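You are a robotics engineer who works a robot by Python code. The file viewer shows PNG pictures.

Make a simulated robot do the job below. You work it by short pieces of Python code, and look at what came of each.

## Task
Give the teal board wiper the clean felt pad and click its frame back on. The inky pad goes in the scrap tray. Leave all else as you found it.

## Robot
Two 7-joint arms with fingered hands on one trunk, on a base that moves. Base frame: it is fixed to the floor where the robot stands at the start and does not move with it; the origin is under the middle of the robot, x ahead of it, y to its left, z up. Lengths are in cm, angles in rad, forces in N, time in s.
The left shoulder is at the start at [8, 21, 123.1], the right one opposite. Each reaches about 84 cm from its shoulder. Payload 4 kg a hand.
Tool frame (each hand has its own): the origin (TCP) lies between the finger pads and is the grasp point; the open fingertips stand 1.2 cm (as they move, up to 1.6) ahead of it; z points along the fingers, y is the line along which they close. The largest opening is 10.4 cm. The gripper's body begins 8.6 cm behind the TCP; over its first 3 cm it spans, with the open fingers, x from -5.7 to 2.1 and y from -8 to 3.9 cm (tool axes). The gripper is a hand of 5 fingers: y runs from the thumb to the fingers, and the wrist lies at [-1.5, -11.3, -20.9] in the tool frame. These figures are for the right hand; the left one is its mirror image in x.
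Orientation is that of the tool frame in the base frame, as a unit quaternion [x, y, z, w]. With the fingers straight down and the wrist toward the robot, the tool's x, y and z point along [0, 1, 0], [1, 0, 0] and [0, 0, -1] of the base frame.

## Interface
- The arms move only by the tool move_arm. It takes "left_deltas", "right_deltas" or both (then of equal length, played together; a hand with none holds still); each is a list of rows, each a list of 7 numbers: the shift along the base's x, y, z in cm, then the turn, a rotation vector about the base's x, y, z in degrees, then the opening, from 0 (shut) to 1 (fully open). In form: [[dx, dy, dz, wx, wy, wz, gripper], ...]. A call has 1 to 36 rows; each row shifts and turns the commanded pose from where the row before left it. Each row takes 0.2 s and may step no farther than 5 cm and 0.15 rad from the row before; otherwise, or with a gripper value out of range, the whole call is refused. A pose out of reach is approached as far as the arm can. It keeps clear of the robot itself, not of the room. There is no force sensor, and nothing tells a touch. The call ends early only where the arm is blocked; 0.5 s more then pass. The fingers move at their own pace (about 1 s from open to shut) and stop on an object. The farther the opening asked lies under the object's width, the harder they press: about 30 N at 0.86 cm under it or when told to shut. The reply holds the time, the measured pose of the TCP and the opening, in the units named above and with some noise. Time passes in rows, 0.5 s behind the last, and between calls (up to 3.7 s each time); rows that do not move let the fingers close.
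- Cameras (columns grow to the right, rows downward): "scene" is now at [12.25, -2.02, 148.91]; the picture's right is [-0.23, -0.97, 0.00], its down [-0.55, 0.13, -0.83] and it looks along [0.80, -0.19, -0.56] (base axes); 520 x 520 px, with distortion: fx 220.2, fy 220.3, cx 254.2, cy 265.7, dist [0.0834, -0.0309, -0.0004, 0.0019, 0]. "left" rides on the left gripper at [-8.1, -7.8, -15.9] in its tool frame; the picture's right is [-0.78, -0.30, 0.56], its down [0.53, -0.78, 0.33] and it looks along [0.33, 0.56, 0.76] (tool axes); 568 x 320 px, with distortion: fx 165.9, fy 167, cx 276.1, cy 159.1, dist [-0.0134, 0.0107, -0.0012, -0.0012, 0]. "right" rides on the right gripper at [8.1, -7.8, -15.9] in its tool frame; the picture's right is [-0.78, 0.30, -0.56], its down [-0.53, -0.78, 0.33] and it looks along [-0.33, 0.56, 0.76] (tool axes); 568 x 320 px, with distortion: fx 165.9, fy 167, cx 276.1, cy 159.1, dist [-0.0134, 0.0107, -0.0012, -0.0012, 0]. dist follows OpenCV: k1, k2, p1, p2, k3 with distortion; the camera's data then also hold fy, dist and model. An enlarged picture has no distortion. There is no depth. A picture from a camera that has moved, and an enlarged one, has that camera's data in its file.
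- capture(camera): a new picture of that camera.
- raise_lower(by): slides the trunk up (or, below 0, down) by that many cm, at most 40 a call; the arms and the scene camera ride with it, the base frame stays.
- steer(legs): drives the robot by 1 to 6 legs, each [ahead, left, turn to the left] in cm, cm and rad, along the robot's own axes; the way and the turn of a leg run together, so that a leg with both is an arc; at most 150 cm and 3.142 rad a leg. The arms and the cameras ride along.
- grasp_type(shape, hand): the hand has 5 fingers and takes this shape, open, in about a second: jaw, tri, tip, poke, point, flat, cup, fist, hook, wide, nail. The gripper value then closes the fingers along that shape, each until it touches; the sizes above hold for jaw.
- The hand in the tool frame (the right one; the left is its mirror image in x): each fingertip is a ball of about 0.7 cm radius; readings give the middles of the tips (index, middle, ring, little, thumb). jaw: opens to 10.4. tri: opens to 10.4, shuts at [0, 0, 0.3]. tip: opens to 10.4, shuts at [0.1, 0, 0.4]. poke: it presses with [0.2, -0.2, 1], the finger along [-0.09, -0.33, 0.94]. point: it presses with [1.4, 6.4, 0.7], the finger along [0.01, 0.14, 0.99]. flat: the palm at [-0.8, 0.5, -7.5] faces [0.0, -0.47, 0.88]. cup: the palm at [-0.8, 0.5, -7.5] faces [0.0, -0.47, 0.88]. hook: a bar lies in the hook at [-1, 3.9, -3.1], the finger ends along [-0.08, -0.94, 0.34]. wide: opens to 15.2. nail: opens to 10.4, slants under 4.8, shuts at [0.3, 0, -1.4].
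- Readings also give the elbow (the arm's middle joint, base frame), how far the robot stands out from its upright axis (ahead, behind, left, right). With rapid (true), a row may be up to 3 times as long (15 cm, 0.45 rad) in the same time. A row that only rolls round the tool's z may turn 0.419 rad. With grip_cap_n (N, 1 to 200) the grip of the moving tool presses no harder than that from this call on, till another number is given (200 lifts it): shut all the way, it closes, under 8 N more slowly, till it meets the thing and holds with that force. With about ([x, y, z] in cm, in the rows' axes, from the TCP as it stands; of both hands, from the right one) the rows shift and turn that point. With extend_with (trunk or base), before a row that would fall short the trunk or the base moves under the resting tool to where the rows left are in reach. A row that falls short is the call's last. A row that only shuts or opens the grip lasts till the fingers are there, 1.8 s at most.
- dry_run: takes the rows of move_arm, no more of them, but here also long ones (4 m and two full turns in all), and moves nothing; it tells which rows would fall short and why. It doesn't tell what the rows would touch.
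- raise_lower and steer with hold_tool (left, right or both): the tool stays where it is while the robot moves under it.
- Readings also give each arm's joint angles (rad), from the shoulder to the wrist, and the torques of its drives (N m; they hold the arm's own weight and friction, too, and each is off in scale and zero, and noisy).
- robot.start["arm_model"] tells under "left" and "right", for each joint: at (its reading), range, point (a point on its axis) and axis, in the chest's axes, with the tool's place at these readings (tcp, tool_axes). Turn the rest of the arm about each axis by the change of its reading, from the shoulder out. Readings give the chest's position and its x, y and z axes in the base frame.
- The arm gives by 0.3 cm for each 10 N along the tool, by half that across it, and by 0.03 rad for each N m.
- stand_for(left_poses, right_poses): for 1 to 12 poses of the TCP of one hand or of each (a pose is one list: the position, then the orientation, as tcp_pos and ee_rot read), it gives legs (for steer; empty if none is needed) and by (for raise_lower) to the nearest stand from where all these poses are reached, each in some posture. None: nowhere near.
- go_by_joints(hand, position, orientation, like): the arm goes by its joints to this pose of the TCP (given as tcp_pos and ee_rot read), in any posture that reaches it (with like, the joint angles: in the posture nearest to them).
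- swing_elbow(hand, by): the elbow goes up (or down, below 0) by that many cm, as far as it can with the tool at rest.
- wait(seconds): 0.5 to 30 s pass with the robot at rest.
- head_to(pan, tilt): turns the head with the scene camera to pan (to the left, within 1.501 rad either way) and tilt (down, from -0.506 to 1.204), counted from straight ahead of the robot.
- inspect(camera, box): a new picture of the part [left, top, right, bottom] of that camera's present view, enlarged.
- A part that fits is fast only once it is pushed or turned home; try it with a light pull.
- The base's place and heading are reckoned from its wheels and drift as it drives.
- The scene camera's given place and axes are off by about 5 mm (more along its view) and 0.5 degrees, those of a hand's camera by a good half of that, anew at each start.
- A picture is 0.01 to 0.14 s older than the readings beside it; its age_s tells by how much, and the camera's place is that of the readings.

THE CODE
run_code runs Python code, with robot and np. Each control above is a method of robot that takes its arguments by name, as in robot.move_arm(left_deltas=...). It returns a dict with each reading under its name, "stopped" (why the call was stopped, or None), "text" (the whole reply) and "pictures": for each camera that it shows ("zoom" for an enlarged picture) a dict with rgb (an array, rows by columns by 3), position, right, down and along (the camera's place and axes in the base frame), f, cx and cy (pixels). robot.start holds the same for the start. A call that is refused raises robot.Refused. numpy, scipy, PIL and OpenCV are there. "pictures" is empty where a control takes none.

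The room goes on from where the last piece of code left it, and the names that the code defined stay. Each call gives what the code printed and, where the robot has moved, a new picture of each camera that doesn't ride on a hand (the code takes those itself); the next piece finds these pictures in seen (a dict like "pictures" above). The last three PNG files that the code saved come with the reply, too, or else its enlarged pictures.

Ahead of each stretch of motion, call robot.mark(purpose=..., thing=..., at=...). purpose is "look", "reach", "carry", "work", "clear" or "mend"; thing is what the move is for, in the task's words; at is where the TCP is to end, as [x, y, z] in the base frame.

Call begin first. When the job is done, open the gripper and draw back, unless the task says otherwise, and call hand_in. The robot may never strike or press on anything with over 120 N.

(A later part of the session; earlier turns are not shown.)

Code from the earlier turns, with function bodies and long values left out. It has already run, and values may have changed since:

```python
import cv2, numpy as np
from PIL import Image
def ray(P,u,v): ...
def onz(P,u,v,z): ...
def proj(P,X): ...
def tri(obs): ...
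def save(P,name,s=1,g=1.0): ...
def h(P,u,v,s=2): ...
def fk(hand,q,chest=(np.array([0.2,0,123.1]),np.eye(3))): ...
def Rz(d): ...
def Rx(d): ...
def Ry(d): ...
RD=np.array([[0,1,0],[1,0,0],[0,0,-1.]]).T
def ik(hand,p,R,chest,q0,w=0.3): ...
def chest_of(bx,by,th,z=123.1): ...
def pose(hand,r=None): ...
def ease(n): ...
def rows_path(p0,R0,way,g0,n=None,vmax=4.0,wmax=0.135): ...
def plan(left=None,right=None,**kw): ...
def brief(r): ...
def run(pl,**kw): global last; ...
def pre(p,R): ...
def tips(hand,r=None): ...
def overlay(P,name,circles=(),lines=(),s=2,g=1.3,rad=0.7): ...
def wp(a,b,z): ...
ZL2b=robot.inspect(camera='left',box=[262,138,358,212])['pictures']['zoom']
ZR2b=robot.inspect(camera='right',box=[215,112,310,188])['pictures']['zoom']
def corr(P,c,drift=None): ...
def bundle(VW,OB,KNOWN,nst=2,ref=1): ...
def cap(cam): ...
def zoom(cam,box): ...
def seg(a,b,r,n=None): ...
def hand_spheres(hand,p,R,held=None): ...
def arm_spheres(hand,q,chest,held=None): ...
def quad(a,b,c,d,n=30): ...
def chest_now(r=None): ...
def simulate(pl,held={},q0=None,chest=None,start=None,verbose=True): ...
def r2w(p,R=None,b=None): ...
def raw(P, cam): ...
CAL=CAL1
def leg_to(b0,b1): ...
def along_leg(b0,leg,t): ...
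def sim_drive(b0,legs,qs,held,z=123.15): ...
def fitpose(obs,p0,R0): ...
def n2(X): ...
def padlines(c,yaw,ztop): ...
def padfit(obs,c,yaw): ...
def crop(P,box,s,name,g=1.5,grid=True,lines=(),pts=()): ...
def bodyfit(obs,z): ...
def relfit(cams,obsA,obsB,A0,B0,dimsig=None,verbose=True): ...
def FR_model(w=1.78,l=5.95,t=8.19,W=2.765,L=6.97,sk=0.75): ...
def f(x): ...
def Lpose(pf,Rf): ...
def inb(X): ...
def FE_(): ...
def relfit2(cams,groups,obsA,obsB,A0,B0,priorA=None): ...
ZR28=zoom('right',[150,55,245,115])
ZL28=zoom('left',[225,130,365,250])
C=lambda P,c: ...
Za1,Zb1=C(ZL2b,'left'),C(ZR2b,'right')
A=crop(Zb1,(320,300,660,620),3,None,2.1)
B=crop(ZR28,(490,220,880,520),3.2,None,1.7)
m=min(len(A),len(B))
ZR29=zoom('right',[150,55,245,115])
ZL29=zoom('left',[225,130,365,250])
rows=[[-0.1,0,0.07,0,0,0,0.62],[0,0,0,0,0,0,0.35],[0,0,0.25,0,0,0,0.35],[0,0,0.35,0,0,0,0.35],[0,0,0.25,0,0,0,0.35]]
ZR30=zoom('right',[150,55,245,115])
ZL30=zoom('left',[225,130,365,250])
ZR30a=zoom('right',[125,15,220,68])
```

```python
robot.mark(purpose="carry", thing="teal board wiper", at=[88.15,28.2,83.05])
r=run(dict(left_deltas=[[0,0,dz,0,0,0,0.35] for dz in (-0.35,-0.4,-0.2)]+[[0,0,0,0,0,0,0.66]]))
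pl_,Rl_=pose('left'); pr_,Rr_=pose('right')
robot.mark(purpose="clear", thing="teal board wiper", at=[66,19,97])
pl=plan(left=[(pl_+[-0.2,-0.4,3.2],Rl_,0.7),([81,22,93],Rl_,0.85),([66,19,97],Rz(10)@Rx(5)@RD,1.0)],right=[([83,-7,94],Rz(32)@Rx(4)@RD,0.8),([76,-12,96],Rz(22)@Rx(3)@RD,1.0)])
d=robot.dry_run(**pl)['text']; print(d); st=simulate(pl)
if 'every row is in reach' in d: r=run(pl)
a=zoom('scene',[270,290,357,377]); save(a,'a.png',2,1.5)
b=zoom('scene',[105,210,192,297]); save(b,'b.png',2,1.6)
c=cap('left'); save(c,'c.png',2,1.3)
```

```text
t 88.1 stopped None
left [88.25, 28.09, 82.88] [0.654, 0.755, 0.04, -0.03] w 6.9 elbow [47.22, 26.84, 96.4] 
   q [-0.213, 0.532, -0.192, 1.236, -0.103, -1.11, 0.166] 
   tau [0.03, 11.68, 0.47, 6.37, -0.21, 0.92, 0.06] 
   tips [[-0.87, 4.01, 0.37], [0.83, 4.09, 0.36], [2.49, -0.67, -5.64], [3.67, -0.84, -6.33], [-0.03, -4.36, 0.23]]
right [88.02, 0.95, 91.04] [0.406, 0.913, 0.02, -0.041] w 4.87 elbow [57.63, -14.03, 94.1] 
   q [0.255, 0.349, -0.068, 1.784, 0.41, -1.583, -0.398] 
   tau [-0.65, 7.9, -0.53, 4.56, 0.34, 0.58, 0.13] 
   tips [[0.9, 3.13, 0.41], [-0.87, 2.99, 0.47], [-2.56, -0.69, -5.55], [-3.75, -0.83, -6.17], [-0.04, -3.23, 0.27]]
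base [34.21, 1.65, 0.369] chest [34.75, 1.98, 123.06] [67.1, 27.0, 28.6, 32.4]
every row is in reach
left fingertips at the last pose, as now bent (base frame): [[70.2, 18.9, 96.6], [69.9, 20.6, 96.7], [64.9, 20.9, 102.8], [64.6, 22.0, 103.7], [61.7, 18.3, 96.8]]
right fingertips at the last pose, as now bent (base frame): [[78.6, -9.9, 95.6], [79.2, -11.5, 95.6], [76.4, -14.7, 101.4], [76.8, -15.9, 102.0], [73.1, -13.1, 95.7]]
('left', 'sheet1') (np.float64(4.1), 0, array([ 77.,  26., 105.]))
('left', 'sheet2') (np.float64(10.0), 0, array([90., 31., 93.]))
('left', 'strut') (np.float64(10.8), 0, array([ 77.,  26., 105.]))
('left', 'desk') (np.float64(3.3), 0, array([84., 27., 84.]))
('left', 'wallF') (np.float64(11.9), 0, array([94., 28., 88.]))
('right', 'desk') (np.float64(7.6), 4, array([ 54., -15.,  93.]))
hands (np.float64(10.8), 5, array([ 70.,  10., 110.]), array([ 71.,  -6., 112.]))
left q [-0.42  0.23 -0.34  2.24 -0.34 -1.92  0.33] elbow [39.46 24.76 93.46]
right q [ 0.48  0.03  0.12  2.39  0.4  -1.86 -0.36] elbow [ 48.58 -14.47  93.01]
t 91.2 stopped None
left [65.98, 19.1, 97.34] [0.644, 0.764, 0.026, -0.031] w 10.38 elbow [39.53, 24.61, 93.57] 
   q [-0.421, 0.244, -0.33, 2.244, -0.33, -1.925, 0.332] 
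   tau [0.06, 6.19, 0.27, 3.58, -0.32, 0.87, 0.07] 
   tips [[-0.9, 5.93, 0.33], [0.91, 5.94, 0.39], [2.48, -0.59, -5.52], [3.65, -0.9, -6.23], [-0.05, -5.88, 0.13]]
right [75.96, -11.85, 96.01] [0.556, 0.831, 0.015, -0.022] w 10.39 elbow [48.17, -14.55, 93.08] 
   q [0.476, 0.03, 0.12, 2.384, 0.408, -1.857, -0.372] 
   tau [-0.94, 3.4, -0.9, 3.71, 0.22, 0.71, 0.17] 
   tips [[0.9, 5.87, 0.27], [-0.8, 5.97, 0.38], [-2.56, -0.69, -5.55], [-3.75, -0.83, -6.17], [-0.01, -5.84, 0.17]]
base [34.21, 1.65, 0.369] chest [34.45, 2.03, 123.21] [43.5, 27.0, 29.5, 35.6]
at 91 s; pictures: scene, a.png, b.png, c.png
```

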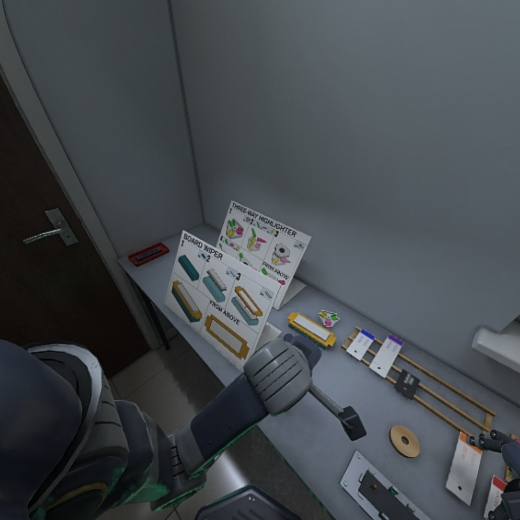

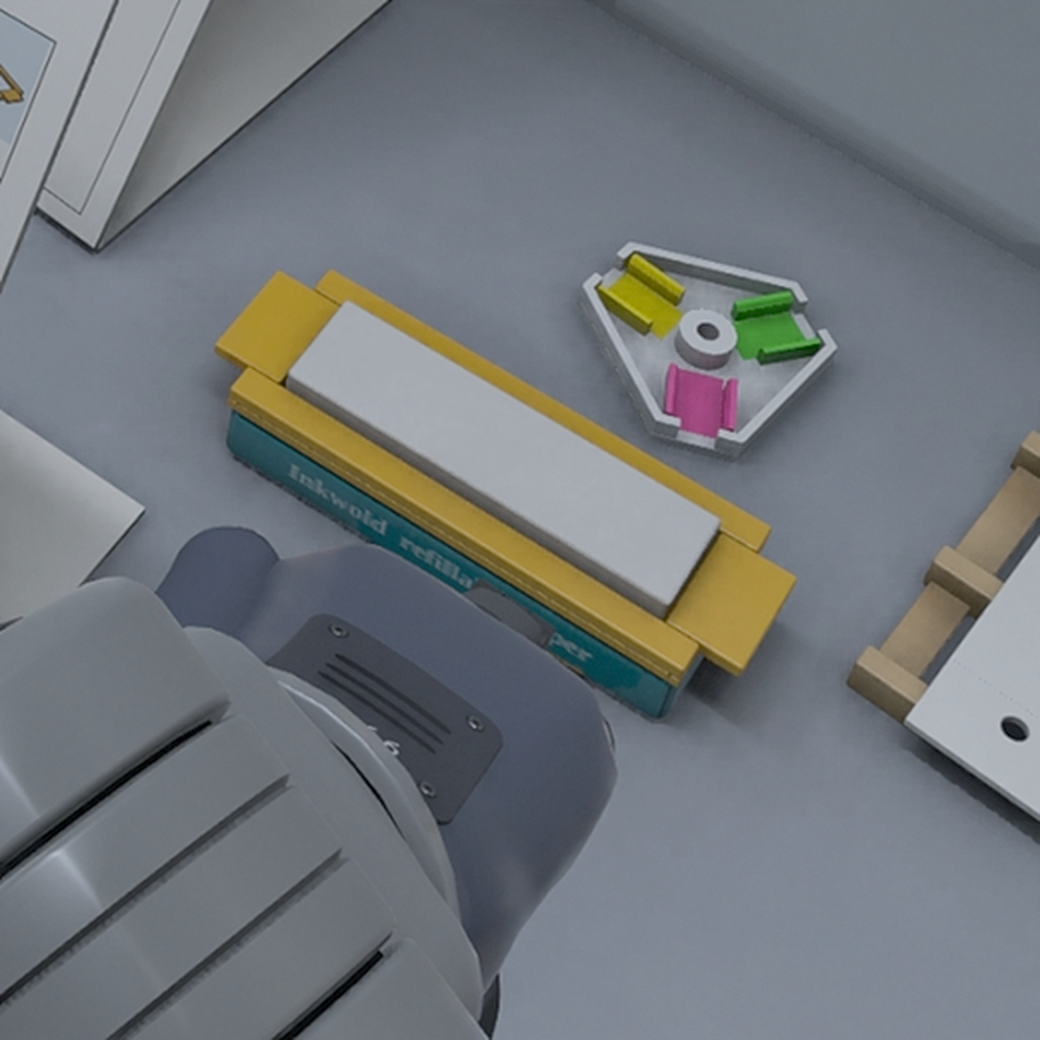

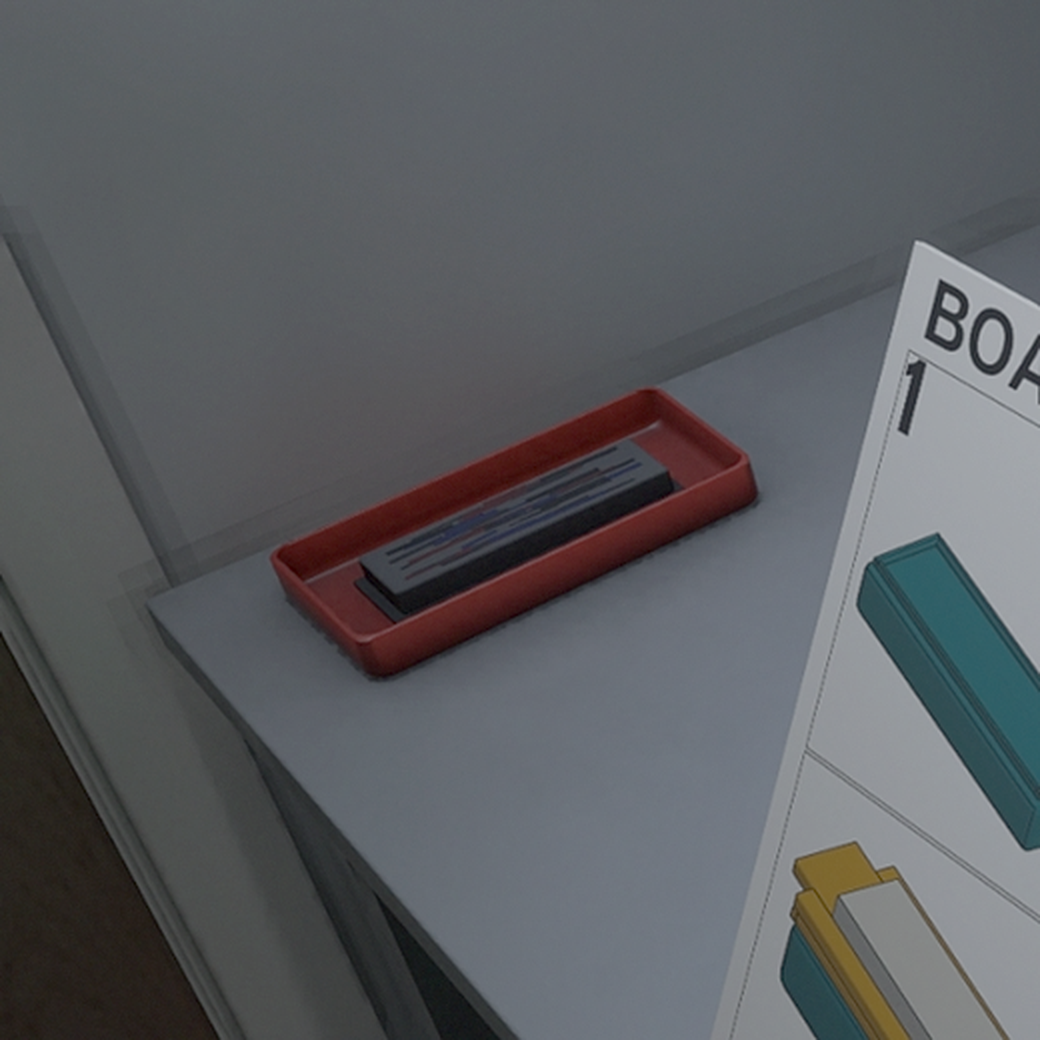

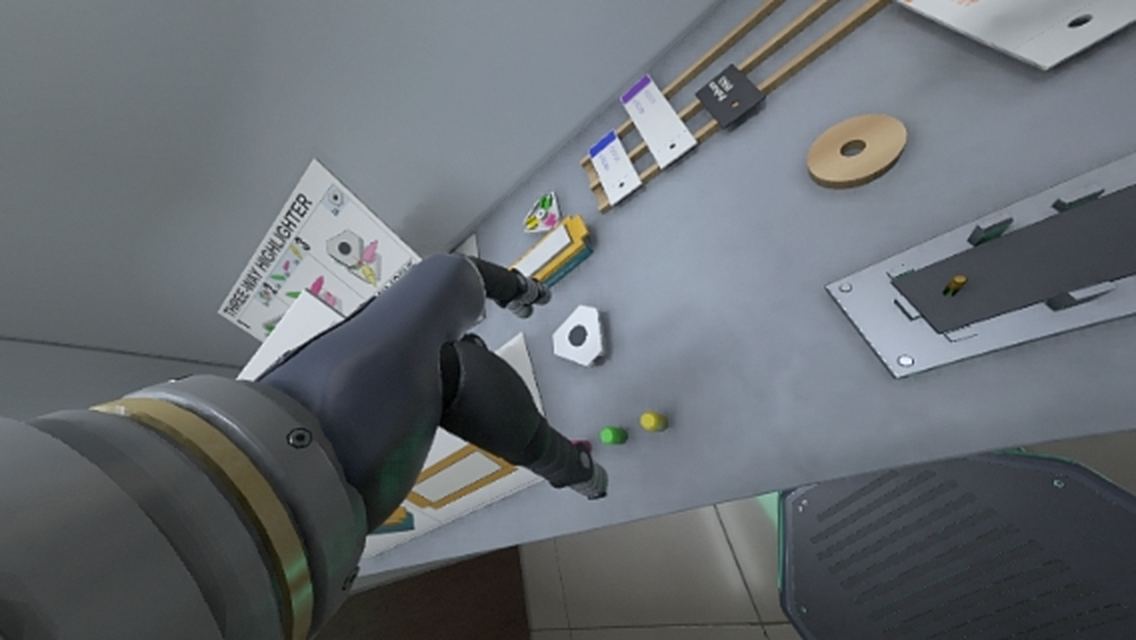

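Request:
hand_in()

```text
Handed in.
```

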